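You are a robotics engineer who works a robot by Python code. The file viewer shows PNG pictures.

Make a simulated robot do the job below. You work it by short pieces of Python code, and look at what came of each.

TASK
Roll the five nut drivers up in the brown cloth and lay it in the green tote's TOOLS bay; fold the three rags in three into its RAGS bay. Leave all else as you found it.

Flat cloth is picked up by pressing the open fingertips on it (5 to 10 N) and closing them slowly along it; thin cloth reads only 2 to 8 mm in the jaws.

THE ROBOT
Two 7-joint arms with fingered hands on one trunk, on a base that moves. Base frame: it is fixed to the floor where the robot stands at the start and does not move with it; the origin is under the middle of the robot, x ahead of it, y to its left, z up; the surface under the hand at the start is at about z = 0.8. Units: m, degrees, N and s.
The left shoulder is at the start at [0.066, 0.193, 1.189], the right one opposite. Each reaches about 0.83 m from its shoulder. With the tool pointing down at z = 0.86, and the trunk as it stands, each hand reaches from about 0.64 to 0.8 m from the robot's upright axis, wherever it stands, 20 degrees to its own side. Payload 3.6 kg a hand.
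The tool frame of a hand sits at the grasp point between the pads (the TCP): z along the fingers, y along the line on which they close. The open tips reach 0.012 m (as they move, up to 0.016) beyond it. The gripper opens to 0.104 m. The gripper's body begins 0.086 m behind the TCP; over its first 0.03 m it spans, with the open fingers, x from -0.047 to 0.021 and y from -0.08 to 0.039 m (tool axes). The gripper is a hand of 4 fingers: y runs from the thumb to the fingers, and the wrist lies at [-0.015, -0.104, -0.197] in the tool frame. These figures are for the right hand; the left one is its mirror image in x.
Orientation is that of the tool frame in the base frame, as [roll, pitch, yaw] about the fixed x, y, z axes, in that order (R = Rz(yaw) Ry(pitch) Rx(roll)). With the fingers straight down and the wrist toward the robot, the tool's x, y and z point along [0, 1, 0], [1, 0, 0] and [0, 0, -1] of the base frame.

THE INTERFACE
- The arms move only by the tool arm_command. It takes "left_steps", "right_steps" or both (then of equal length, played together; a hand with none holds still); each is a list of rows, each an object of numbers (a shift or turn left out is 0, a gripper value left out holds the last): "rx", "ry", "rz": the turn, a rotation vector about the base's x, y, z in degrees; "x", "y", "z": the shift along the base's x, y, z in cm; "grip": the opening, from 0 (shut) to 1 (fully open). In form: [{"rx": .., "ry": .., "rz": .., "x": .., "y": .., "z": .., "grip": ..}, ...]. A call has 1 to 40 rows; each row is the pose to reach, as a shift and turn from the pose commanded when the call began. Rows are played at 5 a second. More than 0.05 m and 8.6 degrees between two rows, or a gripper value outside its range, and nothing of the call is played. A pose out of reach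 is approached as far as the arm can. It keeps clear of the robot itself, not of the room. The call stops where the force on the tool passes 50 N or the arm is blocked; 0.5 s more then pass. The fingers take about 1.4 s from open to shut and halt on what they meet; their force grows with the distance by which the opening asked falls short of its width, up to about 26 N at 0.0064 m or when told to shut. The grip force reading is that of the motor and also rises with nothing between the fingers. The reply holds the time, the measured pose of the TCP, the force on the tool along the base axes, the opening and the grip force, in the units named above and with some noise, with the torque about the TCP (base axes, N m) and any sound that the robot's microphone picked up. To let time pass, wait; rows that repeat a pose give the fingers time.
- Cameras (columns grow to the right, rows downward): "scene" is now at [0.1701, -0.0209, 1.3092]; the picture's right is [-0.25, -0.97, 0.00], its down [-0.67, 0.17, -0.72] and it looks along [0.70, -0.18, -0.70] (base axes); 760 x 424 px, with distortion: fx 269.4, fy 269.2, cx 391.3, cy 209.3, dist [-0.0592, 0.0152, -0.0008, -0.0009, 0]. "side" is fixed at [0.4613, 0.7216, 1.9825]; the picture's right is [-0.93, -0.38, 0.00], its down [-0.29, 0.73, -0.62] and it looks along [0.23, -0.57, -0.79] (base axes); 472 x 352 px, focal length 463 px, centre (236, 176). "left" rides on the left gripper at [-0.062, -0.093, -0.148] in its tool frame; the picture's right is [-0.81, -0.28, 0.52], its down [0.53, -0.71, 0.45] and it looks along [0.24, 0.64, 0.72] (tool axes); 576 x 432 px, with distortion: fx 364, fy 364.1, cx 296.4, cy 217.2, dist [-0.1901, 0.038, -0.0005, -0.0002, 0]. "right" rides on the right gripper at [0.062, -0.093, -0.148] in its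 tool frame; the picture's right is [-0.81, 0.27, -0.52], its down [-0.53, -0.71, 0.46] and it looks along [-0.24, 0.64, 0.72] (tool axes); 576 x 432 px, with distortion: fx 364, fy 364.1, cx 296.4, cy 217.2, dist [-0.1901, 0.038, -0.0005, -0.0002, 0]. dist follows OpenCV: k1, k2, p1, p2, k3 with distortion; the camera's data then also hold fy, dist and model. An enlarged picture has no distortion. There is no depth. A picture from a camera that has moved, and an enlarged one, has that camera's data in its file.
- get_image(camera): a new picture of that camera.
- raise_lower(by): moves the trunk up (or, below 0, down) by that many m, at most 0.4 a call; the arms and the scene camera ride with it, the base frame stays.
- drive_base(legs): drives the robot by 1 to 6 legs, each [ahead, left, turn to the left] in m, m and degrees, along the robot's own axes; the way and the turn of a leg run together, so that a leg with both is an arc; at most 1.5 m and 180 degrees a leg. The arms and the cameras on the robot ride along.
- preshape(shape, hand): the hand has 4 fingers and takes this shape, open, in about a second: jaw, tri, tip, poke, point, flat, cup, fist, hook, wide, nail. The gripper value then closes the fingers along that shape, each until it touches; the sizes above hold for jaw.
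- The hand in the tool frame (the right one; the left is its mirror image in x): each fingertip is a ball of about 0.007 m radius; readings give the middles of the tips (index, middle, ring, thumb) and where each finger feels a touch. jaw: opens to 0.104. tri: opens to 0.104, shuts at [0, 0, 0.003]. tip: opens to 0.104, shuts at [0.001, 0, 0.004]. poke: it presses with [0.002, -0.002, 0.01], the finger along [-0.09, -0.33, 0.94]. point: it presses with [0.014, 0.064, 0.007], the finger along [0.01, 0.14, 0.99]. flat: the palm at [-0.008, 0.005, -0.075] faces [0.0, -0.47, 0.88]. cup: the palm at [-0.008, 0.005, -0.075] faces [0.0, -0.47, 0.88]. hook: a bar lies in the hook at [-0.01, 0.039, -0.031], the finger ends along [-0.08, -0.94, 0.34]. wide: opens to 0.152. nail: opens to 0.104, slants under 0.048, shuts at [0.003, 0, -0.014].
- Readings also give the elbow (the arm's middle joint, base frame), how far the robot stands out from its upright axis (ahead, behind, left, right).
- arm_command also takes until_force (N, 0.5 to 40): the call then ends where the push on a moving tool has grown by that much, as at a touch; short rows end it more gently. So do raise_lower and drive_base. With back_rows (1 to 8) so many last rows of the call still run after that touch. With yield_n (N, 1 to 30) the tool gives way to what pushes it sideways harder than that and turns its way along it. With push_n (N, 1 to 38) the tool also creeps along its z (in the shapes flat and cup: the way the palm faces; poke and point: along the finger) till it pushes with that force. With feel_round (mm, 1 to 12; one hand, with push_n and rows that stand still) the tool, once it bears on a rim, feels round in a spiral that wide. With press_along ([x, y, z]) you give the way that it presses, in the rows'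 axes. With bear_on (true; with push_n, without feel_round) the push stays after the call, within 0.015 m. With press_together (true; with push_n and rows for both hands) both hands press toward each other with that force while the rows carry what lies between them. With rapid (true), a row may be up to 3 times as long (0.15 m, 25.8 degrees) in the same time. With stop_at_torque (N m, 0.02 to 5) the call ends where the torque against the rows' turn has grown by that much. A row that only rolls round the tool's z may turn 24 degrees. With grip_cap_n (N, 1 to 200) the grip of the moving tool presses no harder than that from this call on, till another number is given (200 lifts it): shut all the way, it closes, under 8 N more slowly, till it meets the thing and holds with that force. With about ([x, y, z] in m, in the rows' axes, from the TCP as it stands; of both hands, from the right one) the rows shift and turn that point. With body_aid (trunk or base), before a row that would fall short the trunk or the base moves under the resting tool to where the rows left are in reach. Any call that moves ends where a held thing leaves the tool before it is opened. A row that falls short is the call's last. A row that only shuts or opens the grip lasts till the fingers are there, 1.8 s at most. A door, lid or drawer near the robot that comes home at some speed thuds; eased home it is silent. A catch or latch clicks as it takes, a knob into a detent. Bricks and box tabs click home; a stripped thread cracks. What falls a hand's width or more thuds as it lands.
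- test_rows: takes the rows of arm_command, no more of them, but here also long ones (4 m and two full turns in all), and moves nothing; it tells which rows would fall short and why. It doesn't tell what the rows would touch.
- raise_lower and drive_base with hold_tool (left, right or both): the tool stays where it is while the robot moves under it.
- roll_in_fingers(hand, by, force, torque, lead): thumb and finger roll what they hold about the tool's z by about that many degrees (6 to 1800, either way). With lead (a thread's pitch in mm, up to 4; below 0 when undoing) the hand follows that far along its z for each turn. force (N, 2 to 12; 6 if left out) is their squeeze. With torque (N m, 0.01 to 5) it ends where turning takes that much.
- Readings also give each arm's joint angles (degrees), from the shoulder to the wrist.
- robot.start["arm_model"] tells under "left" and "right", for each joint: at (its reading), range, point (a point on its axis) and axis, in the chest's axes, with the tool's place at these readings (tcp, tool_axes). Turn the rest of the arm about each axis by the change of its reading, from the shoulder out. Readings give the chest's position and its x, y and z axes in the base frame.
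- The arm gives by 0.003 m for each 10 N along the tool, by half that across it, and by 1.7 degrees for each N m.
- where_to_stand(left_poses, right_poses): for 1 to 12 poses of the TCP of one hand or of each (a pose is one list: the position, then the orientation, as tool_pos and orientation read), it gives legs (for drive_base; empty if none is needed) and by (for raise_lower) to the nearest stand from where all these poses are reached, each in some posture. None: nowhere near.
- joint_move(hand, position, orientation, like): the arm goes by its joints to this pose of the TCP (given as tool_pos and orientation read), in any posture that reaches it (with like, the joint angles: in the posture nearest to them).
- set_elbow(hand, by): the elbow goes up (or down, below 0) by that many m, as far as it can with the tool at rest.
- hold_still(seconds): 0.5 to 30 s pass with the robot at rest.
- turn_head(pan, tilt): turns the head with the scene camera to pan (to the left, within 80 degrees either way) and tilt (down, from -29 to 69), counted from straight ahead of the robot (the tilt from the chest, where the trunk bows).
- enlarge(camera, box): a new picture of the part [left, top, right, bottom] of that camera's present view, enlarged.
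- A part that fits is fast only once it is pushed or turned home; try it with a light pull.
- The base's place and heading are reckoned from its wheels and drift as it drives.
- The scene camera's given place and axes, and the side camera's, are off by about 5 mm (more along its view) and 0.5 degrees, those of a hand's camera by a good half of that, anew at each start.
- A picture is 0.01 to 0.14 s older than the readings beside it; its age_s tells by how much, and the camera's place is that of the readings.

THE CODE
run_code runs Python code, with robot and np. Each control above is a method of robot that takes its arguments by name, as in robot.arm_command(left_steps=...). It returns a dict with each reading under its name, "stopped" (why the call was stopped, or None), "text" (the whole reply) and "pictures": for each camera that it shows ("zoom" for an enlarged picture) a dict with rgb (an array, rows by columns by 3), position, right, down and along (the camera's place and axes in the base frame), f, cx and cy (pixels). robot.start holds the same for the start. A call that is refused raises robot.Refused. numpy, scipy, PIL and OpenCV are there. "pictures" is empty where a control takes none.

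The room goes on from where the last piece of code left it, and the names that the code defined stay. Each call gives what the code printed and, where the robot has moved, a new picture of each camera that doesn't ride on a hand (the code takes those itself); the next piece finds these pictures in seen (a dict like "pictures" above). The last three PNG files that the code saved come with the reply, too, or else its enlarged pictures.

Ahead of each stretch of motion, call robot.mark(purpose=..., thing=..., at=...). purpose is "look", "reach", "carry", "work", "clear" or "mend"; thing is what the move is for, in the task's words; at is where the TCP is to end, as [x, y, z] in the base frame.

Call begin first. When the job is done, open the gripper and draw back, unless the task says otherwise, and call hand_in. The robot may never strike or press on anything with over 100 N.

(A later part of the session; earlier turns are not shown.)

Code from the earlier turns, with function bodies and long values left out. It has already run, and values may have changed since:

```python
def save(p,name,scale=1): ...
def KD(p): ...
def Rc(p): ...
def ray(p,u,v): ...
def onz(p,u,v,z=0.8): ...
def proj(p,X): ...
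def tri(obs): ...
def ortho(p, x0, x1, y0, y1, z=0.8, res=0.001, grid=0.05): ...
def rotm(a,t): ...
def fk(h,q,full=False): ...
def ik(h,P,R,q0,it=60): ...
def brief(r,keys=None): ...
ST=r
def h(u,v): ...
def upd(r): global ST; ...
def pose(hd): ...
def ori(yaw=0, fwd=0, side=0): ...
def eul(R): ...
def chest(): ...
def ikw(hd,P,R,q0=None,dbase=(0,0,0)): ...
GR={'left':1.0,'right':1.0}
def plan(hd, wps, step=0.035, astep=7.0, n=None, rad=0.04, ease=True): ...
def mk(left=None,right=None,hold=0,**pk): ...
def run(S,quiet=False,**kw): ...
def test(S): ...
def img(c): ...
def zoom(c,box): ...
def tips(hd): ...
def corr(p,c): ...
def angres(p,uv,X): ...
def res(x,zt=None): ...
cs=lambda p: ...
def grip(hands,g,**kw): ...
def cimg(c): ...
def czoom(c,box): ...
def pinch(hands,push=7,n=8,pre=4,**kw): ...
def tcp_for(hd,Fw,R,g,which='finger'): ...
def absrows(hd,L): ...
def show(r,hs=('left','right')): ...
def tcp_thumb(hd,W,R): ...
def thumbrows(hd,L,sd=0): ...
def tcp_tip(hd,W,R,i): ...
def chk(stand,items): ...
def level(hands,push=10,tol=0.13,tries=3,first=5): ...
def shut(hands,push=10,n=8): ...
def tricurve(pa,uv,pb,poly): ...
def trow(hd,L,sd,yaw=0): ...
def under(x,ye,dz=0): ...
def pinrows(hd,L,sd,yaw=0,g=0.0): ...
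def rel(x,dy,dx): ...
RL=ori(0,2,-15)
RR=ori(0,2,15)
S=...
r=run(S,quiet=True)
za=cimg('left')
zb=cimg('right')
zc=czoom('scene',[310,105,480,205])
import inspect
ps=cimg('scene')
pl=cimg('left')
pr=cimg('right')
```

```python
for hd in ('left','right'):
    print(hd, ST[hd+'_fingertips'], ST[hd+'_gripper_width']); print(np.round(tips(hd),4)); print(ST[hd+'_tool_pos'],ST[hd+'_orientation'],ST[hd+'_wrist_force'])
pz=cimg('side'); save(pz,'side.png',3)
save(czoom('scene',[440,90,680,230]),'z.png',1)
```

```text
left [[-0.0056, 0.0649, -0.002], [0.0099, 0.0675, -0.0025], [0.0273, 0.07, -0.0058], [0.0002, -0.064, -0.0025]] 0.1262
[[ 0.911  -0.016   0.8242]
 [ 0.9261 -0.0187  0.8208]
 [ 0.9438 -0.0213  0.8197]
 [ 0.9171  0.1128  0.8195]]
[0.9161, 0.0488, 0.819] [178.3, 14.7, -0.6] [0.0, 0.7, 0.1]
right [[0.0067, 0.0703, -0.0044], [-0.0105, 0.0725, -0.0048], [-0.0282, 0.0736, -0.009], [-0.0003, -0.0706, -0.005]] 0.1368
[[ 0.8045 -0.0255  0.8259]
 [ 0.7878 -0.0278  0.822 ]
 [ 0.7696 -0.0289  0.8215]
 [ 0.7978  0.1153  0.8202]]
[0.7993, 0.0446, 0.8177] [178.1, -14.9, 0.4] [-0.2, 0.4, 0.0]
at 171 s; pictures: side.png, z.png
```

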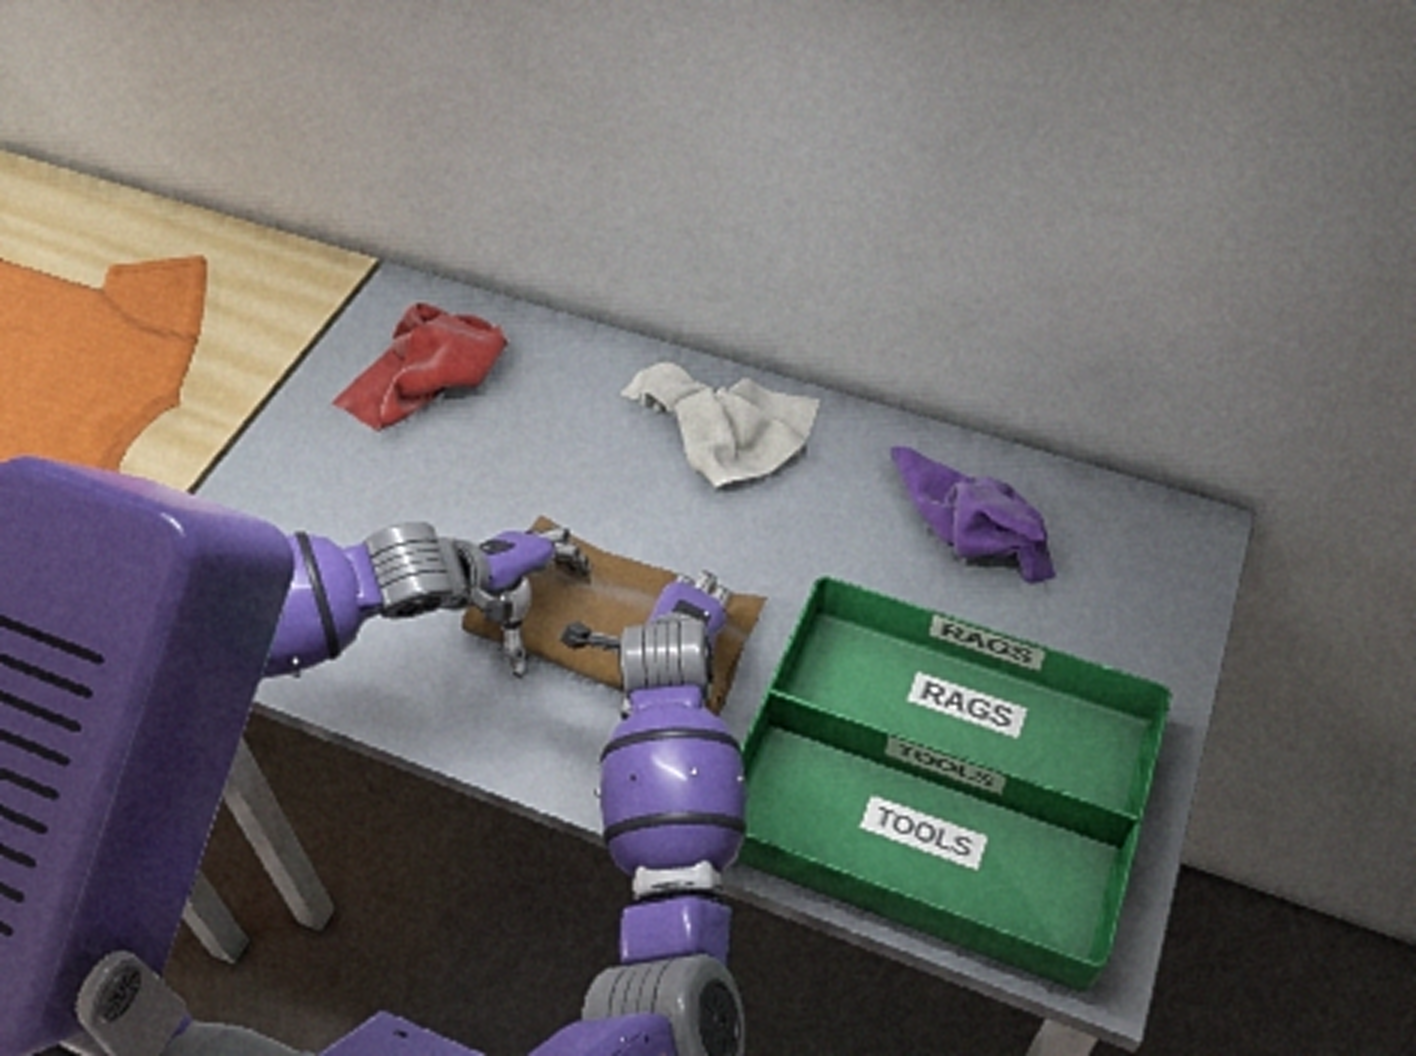

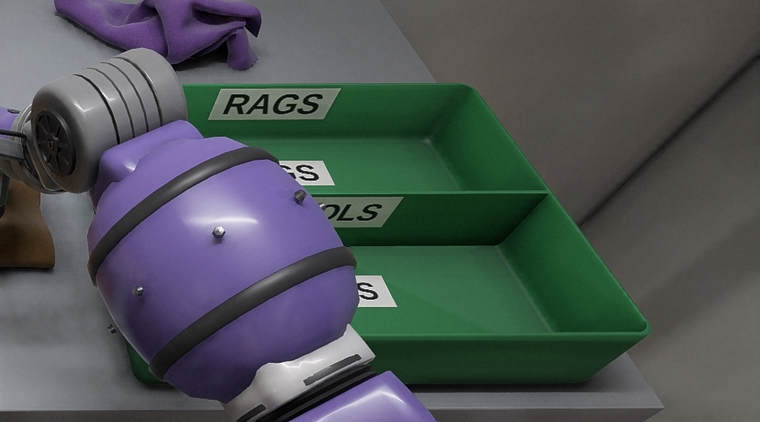

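```python
robot.mark(purpose='work',thing='roll of nut drivers in the brown cloth',at=[0.916,0.046,0.8175])
PL,RL=pose('left');PR,RR=pose('right')
gl=np.linspace(0.82,0.50,7)[1:];gr=np.linspace(0.88,0.50,7)[1:]
S={'left_steps':absrows('left',[([0.916,0.049-0.003*min(1,(i+1)/3),0.819-0.0015*min(1,(i+1)/2)],ori(0,2,-15),g) for i,g in enumerate(gl)]),
   'right_steps':absrows('right',[([0.799,0.045+0.001*min(1,(i+1)/3),0.8175],ori(0,2,15),g) for i,g in enumerate(gr)])}
r=run(S,grip_cap_n=14,quiet=True);show(r)
for hd in ('left','right'): print(np.round(tips(hd),4))
save(cimg('left'),'l.png',2); save(cimg('right'),'r.png',2)
```

```text
left F [-0.5, 0.3, 0.7] T [-0.04, -0.01, 0.03] touch None w 0.0564 gf 10.0 ori [177.7, 15.2, -0.8] pos [0.916, 0.0455, 0.8175]
right F [0.3, 0.2, 1.3] T [-0.05, 0.03, 0.0] touch None w 0.0809 gf 13.7 ori [178.0, -14.8, 0.4] pos [0.7994, 0.0458, 0.8186]
[[0.9085 0.0081 0.8157]
 [0.9254 0.0029 0.8122]
 [0.9418 0.0029 0.8129]
 [0.9138 0.0758 0.8124]]
[[ 0.8062  0.0049  0.8159]
 [ 0.7891 -0.0021  0.8124]
 [ 0.7737 -0.0028  0.814 ]
 [ 0.8013  0.0761  0.8135]]
at 174 s; pictures: scene, side, l.png, r.png
```

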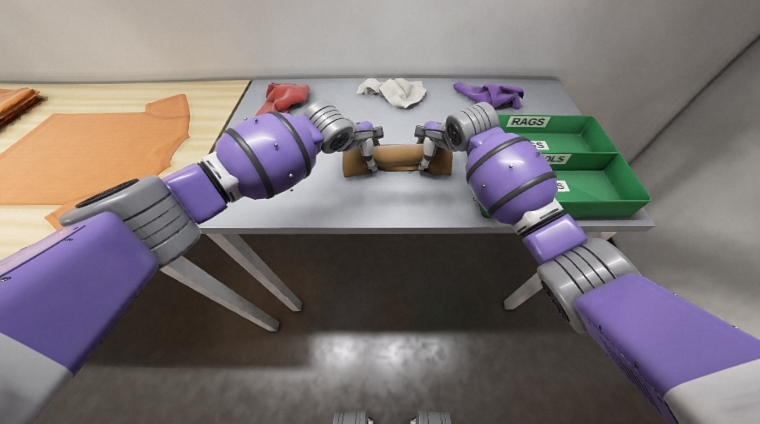

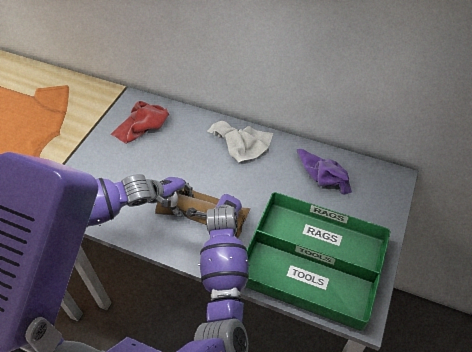

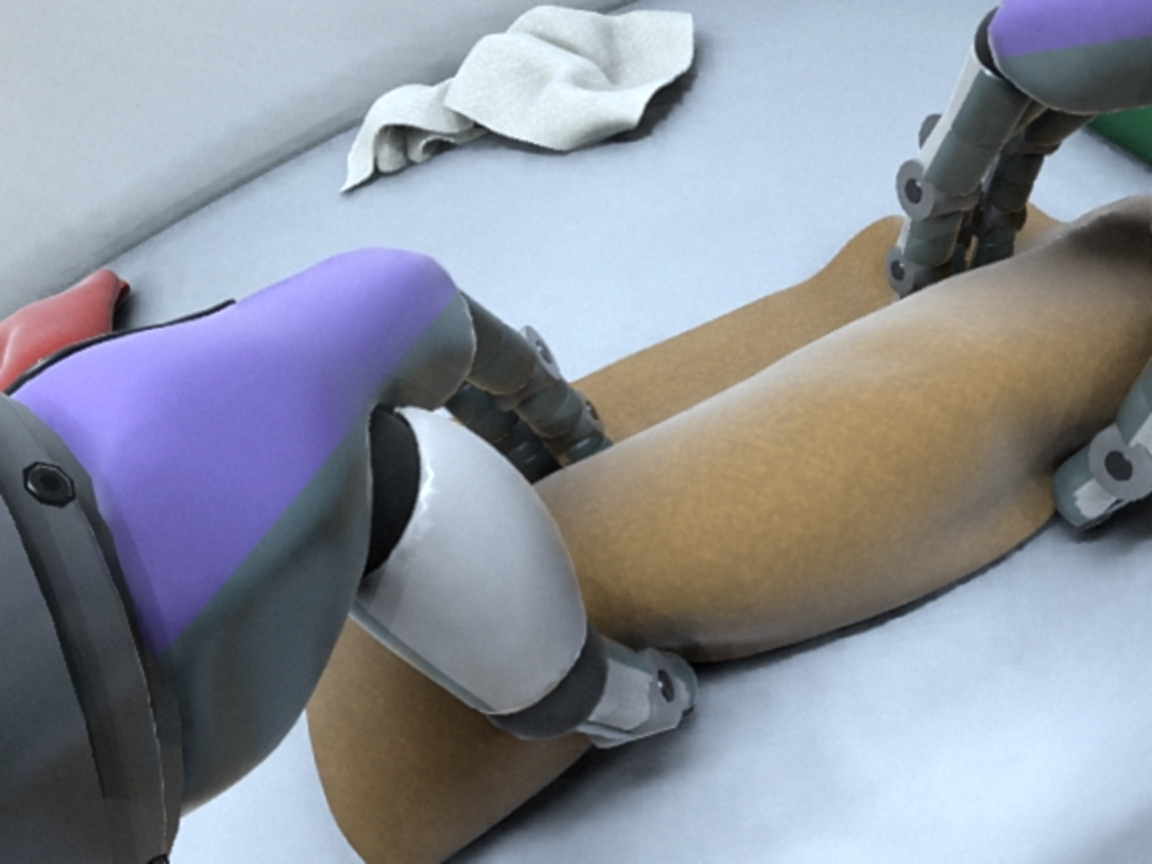

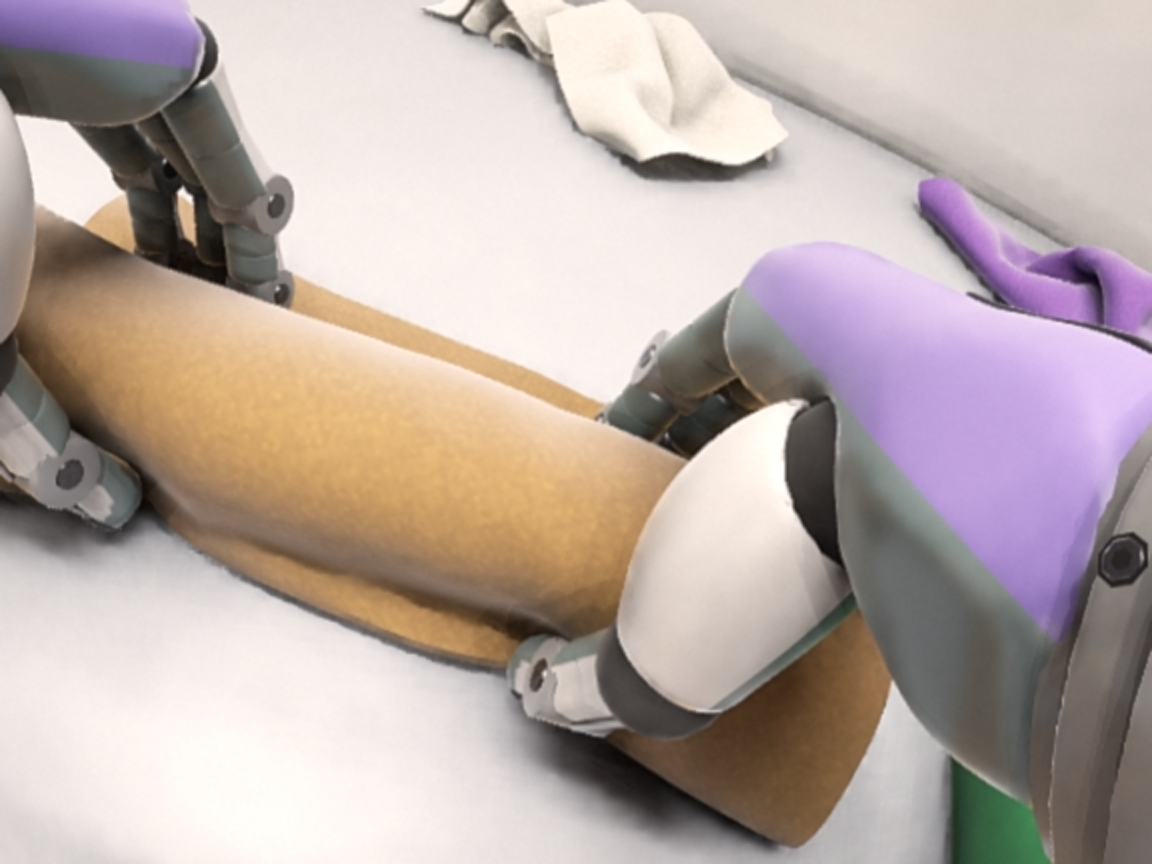

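```python
print(r['text'])
save(czoom('scene',[320,110,480,200]),'z.png',1)
save(czoom('side',[140,160,270,255]),'z2.png',2)
```

```text
time_s: 173.3
left_tool_pos: [0.916, 0.0455, 0.8175]
left_orientation: [177.7, 15.2, -0.8]
left_wrist_force: [-0.5, 0.3, 0.7]
left_mean force: [-0.22, 0.1, 0.8]
left_torque: [-0.04, -0.01, 0.03]
left_gripper_width: 0.0564
left_grip_force: 10.0
left_shape: wide
left_fingertips: [[-0.0063, 0.0373, 0.0051], [0.011, 0.0423, 0.0042], [0.0267, 0.0423, -0.0008], [-0.0012, -0.0305, 0.0044]]
left_joint angles: [84.4, 23.4, -70.9, 70.8, 39.3, -48.1, 56.6]
left_elbow: [1.158, 0.383, 1.039]
right_tool_pos: [0.7994, 0.0458, 0.8186]
right_orientation: [178.0, -14.8, 0.4]
right_wrist_force: [0.3, 0.2, 1.3]
right_mean force: [-0.13, 0.67, 1.32]
right_torque: [-0.05, 0.03, 0.0]
right_gripper_width: 0.0809
right_grip_force: 13.7
right_shape: wide
right_fingertips: [[0.0056, 0.0408, 0.0057], [-0.0119, 0.0477, 0.0049], [-0.0264, 0.0485, -0.0005], [0.0007, -0.0305, 0.0044]]
right_joint angles: [65.7, 13.2, -32.0, 73.5, 23.0, -61.4, 32.9]
right_elbow: [0.617, 0.419, 0.966]
left joints allow a turn about the tool's z of: [20.0, -70.0]
right joints allow a turn about the tool's z of: [80.0, -70.0]
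trunk travel left (down, up): [-0.421, 0.115]
robot x, y, heading: [0.8617, 0.7032, -88.8]
stands out: [0.73, 0.26, 0.37, 0.32]
chest position: [0.8624, 0.6541, 1.1973]
chest axes: [[0.0138, -0.8954, -0.445], [0.9999, 0.0154, 0.0], [0.0068, -0.4449, 0.8955]]
head pan, tilt: [0.0, 54.9]
at 174 s; pictures: z.png, z2.png
```

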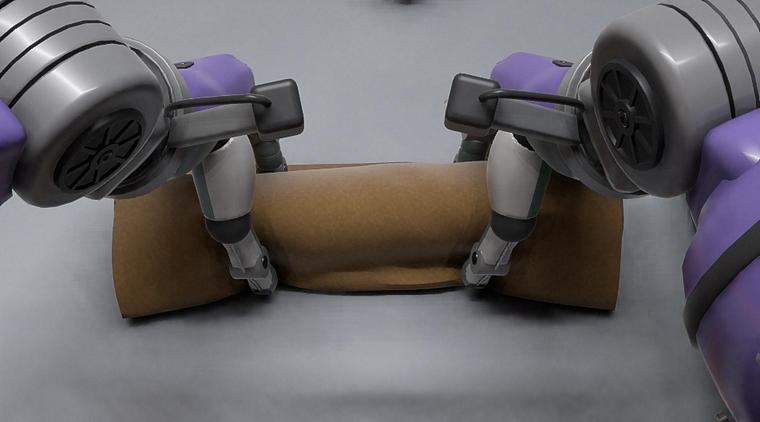

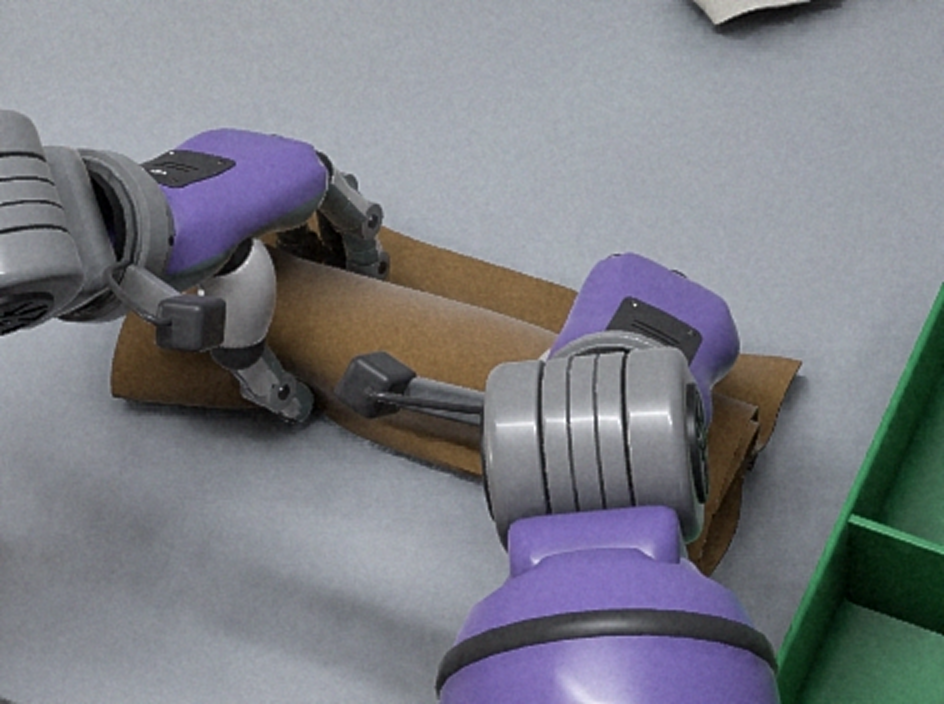

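```python
S={k+'_steps':[{'grip':g} for g in (0.42,0.34,0.26,0.26)] for k in ('left','right')}
r=run(S,grip_cap_n=15,quiet=True);show(r)
for hd in ('left','right'): print(ST[hd+'_fingertips'])
robot.mark(purpose='carry',thing='roll of nut drivers to the TOOLS bay',at=[0.56,0.13,0.83])
S={k+'_steps':[{'z':z} for z in (0.4,1.0,1.8,2.8,4.0,4.0,4.0)] for k in ('left','right')}
r=run(S,quiet=True);show(r)
print(r.get('left_mean force'),r.get('right_mean force'))
for hd in ('left','right'): print(ST[hd+'_fingertips'])
save(cimg('left'),'l.png',2); save(cimg('right'),'r.png',2);save(czoom('scene',[320,100,480,200]),'z.png',1)
```

```text
left F [-0.3, 0.9, 0.4] T [-0.01, -0.04, 0.01] touch None w 0.0403 gf 14.8 ori [177.8, 15.2, -0.8] pos [0.9158, 0.0457, 0.8172]
right F [0.5, -0.3, 3.6] T [-0.06, -0.03, 0.01] touch [None, None, None, [0.0018, -0.027, 0.005]] w 0.0494 gf 15.3 ori [177.9, -14.9, 0.4] pos [0.7996, 0.0456, 0.8195]
[[-0.0062, 0.023, 0.0029], [0.0117, 0.0264, 0.002], [0.0272, 0.0248, 0.0003], [-0.0007, -0.0252, 0.0021]]
[[0.0068, 0.0301, 0.0035], [-0.0107, 0.0312, 0.0044], [-0.0282, 0.0276, 0.0003], [0.0016, -0.0343, 0.0035]]
left F [-0.2, 0.2, -1.2] T [0.0, -0.01, 0.04] touch None w 0.0278 gf 0.5 ori [177.8, 15.2, -0.8] pos [0.9158, 0.0457, 0.8572]
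right F [0.2, 0.1, -1.5] T [-0.02, 0.0, 0.01] touch None w 0.0302 gf 0.5 ori [177.9, -14.9, 0.9] pos [0.7994, 0.0458, 0.8579]
[-0.19, 0.33, -1.21] [0.19, 0.25, -1.36]
[[-0.0055, 0.0182, 0.0039], [0.0123, 0.0202, 0.0022], [0.0275, 0.0193, 0.0009], [-0.0015, -0.0223, 0.0026]]
[[0.0058, 0.022, 0.0039], [-0.0112, 0.0201, 0.0035], [-0.0281, 0.0238, 0.0], [0.0003, -0.0256, 0.0035]]
at 180 s; pictures: scene, side, l.png, r.png, z.png
```

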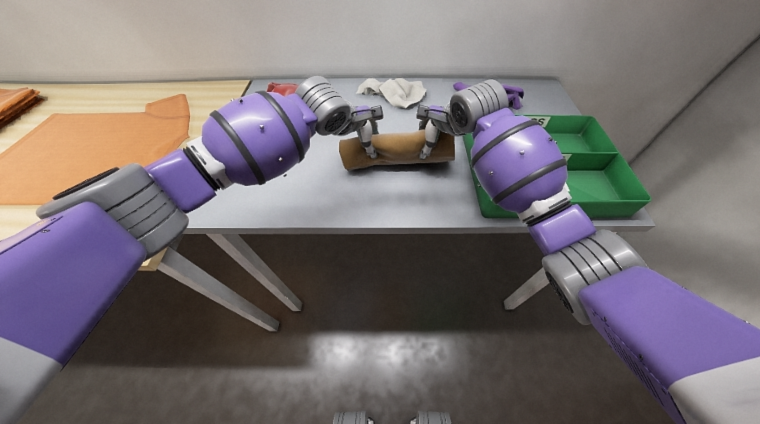

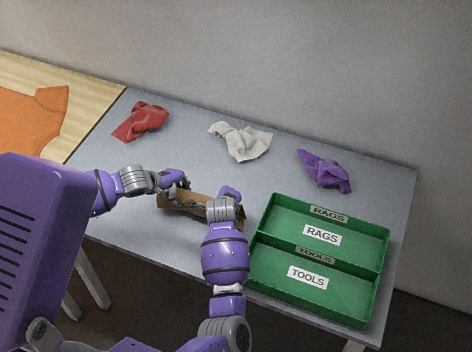

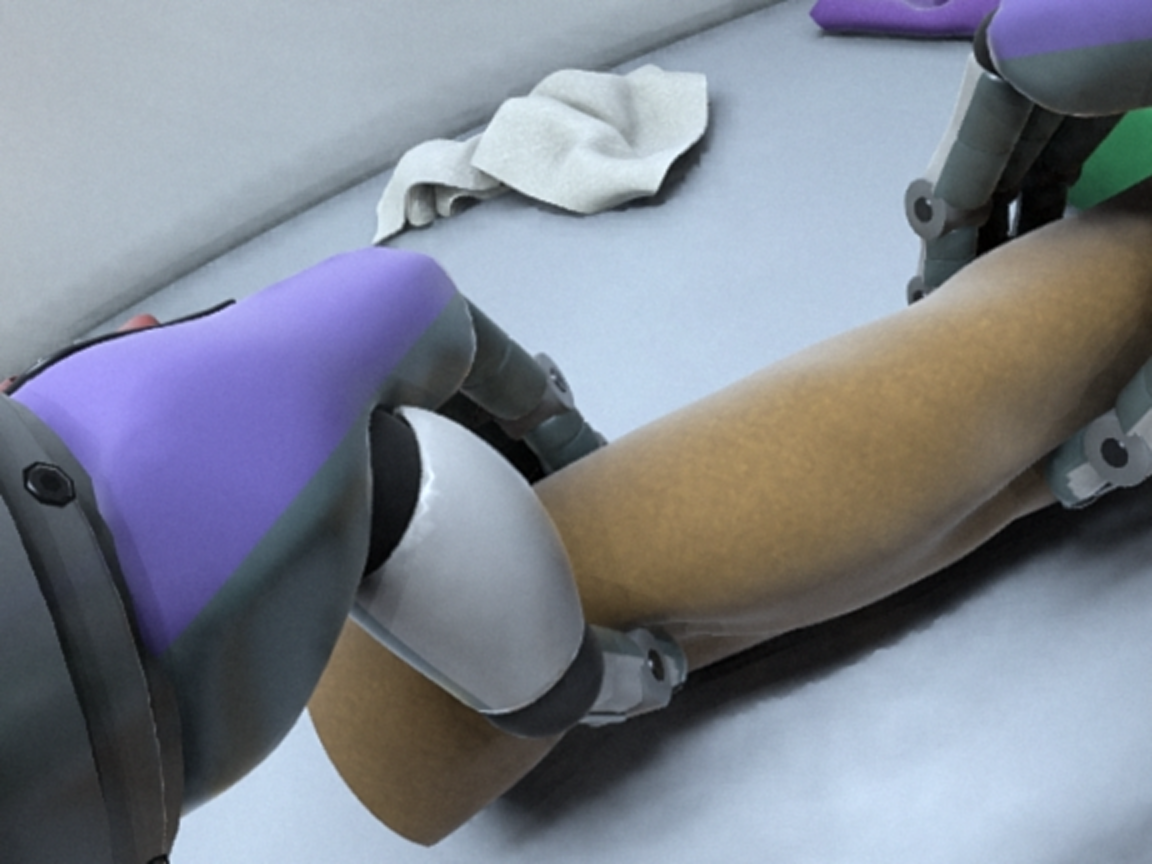

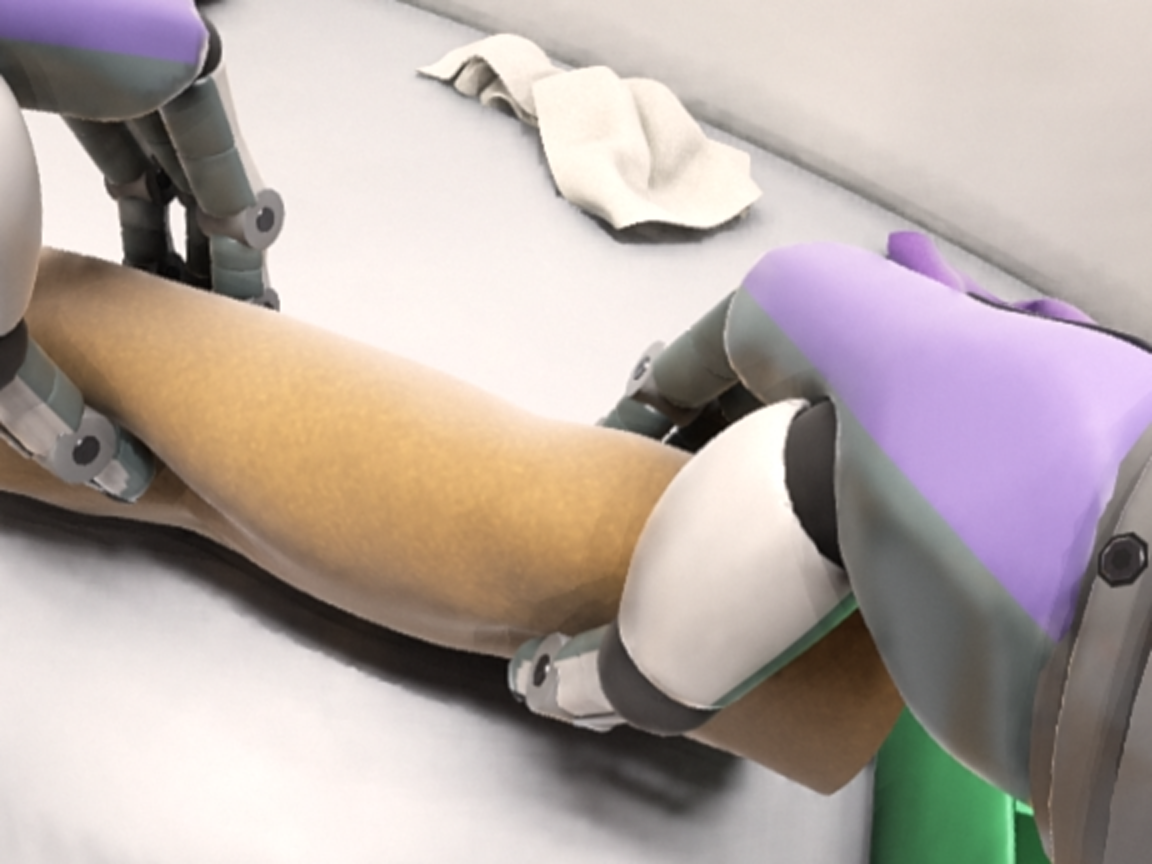

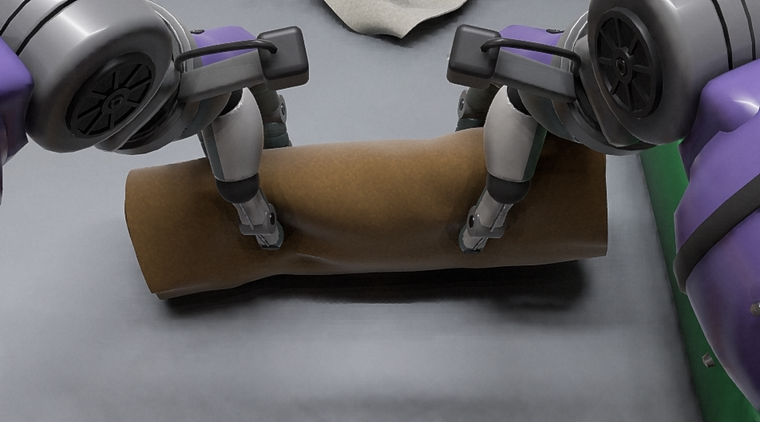

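```python
S={k+'_steps':[{'z':z,'grip':g} for z,g in ((0.2,0.2),(0.5,0.14),(0.9,0.08),(1.4,0.04),(2.0,0.0),(2.0,0.0),(2.0,0.0))] for k in ('left','right')}
r=run(S,grip_cap_n=9,quiet=True);show(r)
print(r.get('left_mean force'),r.get('right_mean force'))
for hd in ('left','right'): print(ST[hd+'_fingertips'])
save(cimg('left'),'l.png',2);save(czoom('side',[140,150,270,255]),'z2.png',2);save(czoom('scene',[320,90,480,200]),'z.png',1)
```

```text
left F [-0.1, 1.3, -1.0] T [-0.08, -0.03, 0.05] touch None w 0.0122 gf 9.0 ori [177.8, 15.2, -0.8] pos [0.9156, 0.0458, 0.8773]
right F [-0.3, -0.4, -1.6] T [-0.03, 0.01, -0.06] touch None w 0.0211 gf 9.0 ori [177.9, -14.9, 0.8] pos [0.7991, 0.0455, 0.8777]
[-0.33, 1.01, -0.98] [0.02, -0.15, -1.51]
[[-0.0059, 0.0081, 0.003], [0.0109, 0.0112, 0.0038], [0.0276, 0.0092, 0.0], [-0.0013, -0.009, 0.0007]]
[[0.0057, 0.0184, 0.004], [-0.0106, 0.0133, 0.0023], [-0.0281, 0.0123, 0.0001], [-0.0003, -0.017, 0.0025]]
at 182 s; pictures: scene, side, l.png, z2.png, z.png
```

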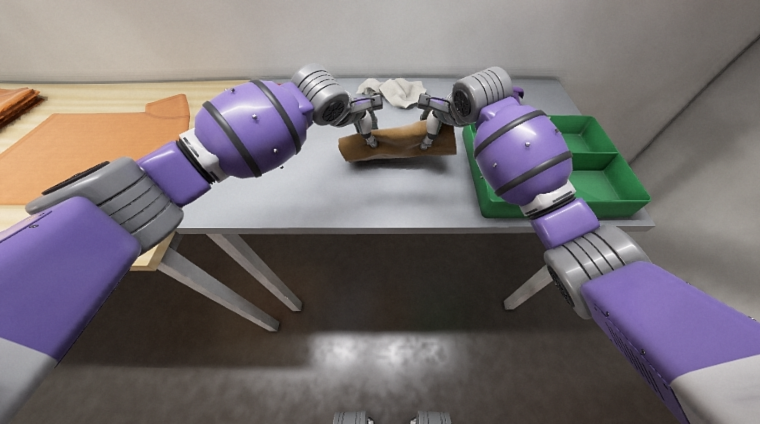

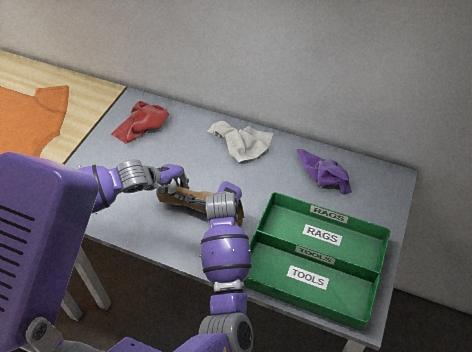

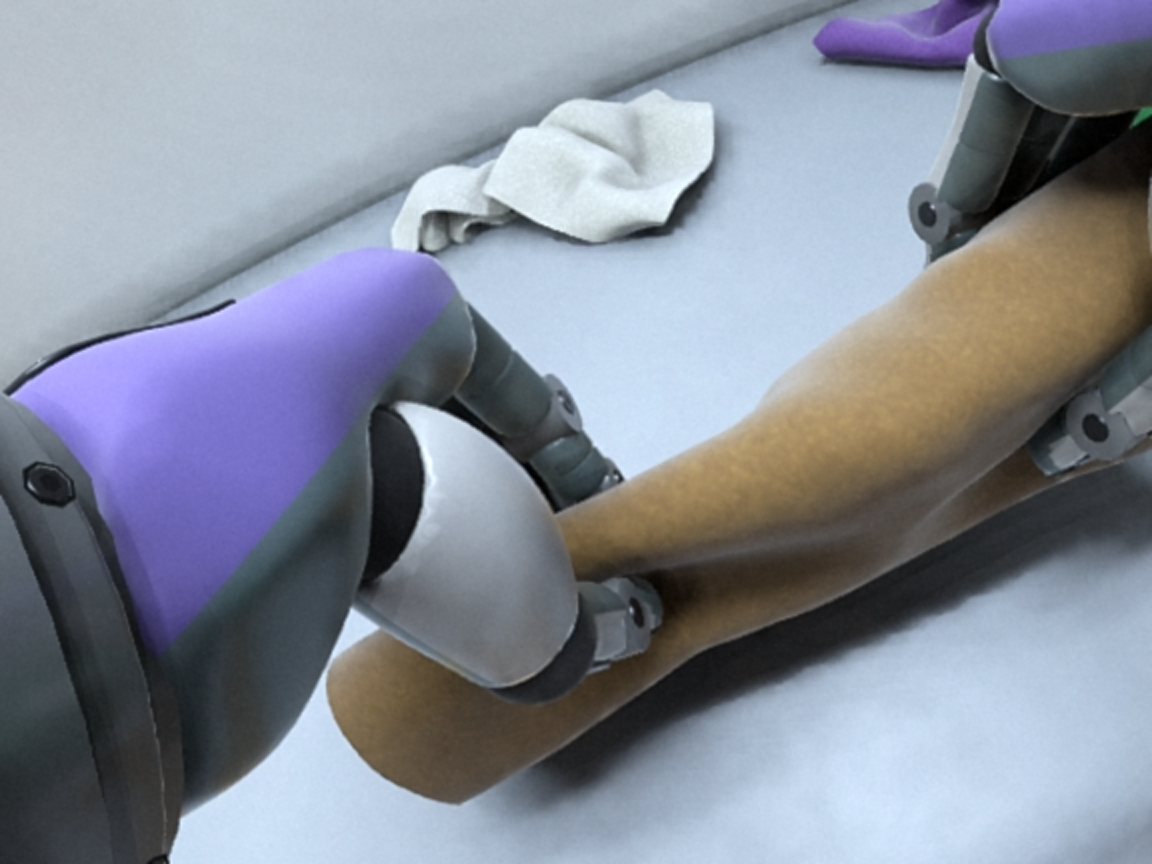

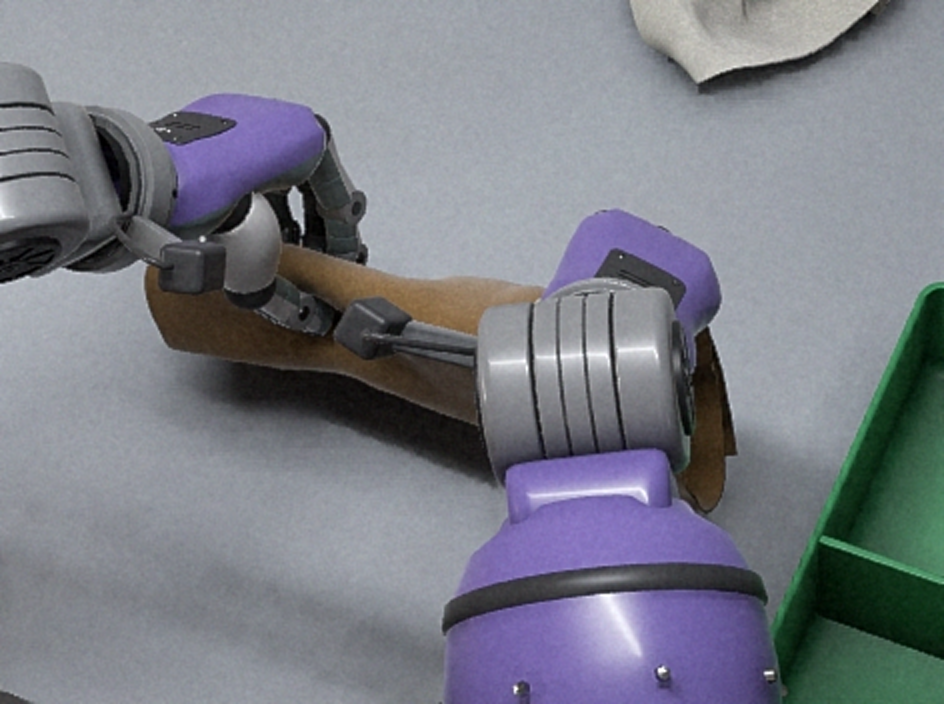

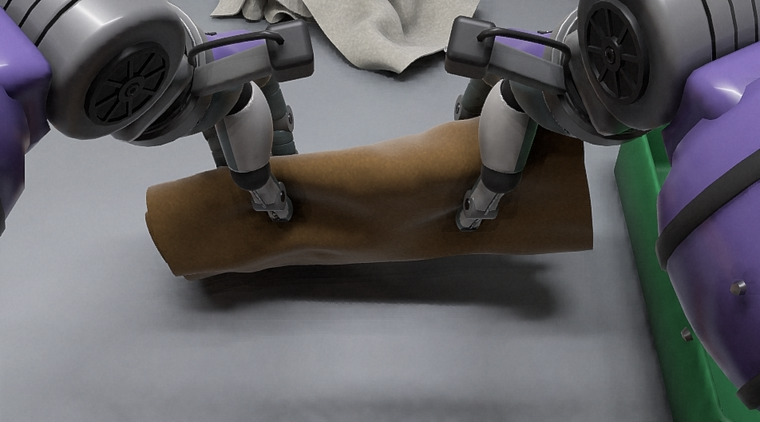

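```python
robot.mark(purpose='carry',thing='roll of nut drivers to the TOOLS bay',at=[0.56,0.13,0.835])
S=mk(left=[([0.916,0.07,0.945],ori(0,2,-15),0.0),([0.916,0.155,0.972],ori(0,2,-15),0.0)],right=[([0.799,0.07,0.935],ori(0,2,15),0.0),([0.799,0.155,0.96],ori(0,2,15),0.0)],step=0.018,rad=0.04)
r=run(S,quiet=True);show(r)
save(czoom('scene',[310,90,490,220]),'z.png',1);save(czoom('side',[120,150,270,275]),'z2.png',2)
```

```text
left F [0.1, 1.4, -1.7] T [-0.07, -0.02, 0.02] touch None w 0.0053 gf 8.7 ori [177.7, 15.2, -0.3] pos [0.9162, 0.1545, 0.9714]
right F [-0.2, -0.5, -1.0] T [0.0, -0.04, -0.06] touch None w 0.0173 gf 8.8 ori [177.9, -15.2, 0.6] pos [0.7992, 0.1552, 0.9603]
at 185 s; pictures: scene, side, z.png, z2.png
```

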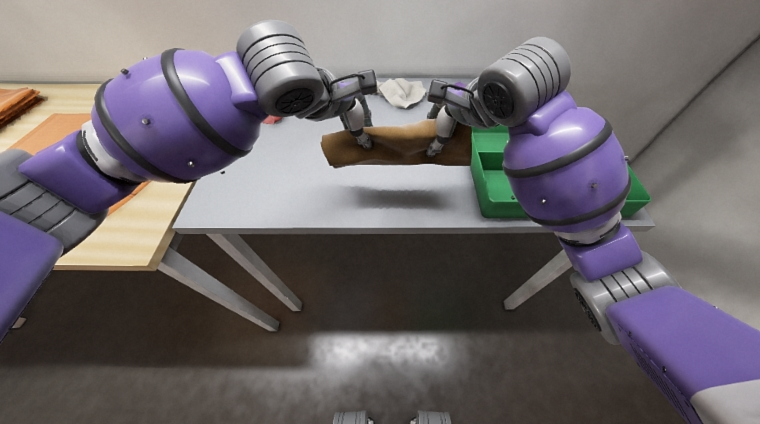

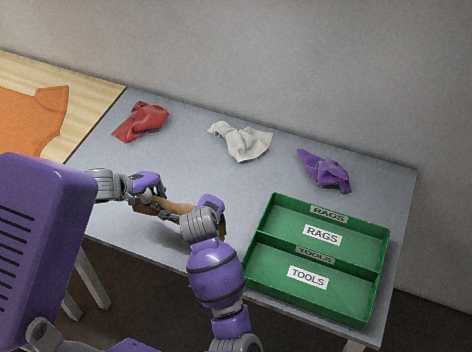

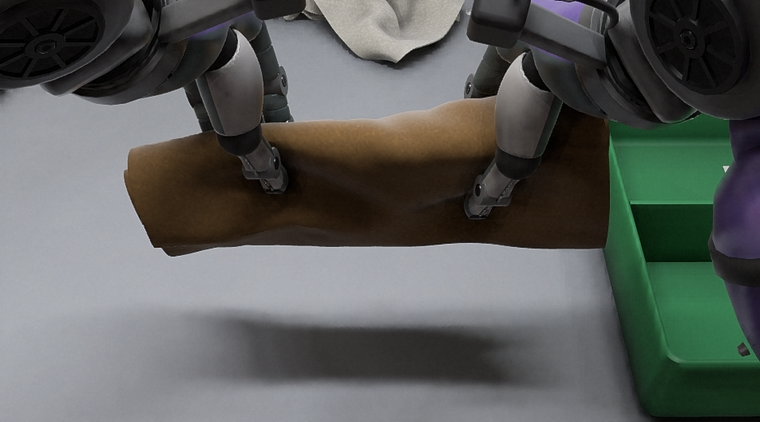

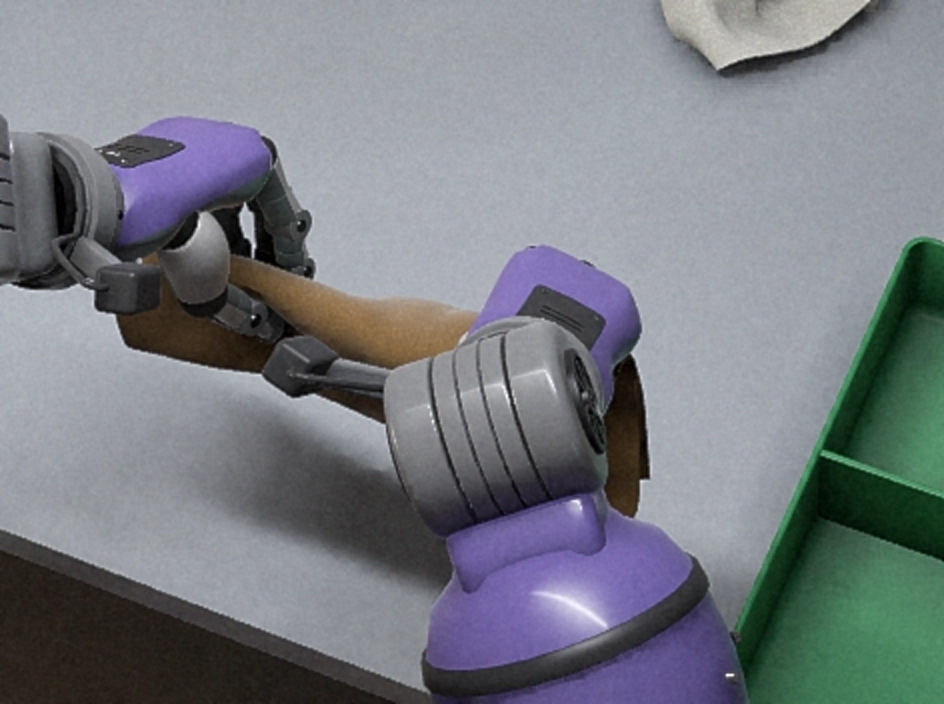

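```python
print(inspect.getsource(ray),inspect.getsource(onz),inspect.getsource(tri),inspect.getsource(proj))
pz=czoom('scene',[310,90,490,220])
def ony(p,u,v,y):
    d=ray(p,u,v); o=np.array(p['position']); return o+d*(y-o[1])/d[1]
for uv,y in (((172,256),0.135),((155,246),0.17),((603,248),0.17),((130,148),0.155),((400,246),0.17),((480,98),0.15)):
    print(uv,np.round(ony(pz,*uv,y),3))
```

```text
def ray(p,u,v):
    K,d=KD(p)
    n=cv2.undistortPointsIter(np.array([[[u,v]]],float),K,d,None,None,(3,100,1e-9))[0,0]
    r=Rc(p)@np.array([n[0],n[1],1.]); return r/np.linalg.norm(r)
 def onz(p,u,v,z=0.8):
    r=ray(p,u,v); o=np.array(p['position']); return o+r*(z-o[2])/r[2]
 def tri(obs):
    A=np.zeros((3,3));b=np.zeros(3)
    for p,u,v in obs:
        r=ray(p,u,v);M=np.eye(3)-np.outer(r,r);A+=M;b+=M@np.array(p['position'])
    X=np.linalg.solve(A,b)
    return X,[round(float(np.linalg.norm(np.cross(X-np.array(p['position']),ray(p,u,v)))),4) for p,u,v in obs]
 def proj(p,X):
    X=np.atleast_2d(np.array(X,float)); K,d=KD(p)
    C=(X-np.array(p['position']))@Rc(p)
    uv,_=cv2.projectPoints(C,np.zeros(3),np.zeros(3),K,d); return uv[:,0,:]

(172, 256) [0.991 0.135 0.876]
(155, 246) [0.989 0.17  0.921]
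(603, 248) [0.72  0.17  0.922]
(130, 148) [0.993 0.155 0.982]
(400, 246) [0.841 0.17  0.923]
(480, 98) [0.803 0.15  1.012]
at 185 s; pictures: 300_zoom.png
```

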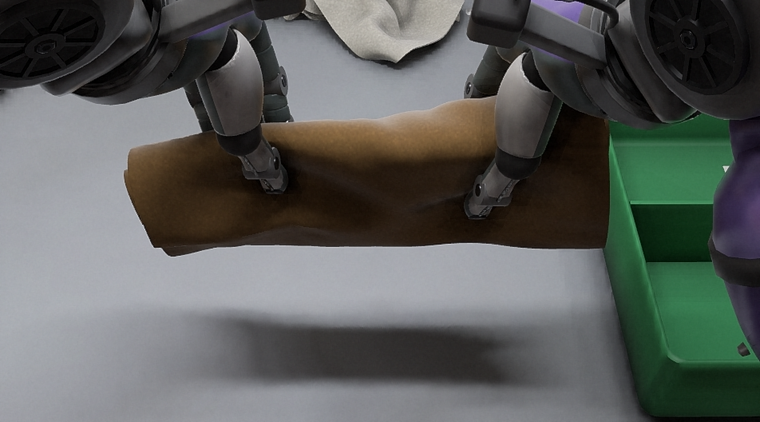

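```python
print(ST['robot x, y, heading'])
r=upd(robot.drive_base(legs=[[-0.007,-0.355,0]]));brief(r)
ps=cimg('scene');save(ps,'s.png',2)
pl=cimg('left');pr=cimg('right');save(pl,'l.png',2);save(pr,'r.png',2)
```

```text
[0.8617, 0.7032, -88.8]
time_s=197.2; stopped=None; left_tool_pos=[0.5655, 0.1531, 0.9714]; left_orientation=[177.7, 14.8, -0.3]; left_wrist_force=[0.4, 1.2, -2.0]; left_gripper_width=0.0053; left_grip_force=8.6; left_joint angles=[91.6, 38.0, -65.9, 112.7, 43.3, -77.0, 72.3]; left_elbow=[0.879, 0.398, 1.089]; right_tool_pos=[0.4487, 0.1532, 0.9603]; right_orientation=[177.9, -15.3, 0.8]; right_wrist_force=[-0.7, -0.2, -0.9]; right_gripper_width=0.0166; right_grip_force=9.5; right_joint angles=[63.2, 20.6, -28.2, 114.2, 26.3, -94.1, 45.1]; right_elbow=[0.226, 0.431, 0.966]; robot x, y, heading=[0.5098, 0.7012, -89.2]; chest position=[0.5106, 0.6521, 1.1975]
at 197 s; pictures: scene, side, s.png, l.png, r.png
```

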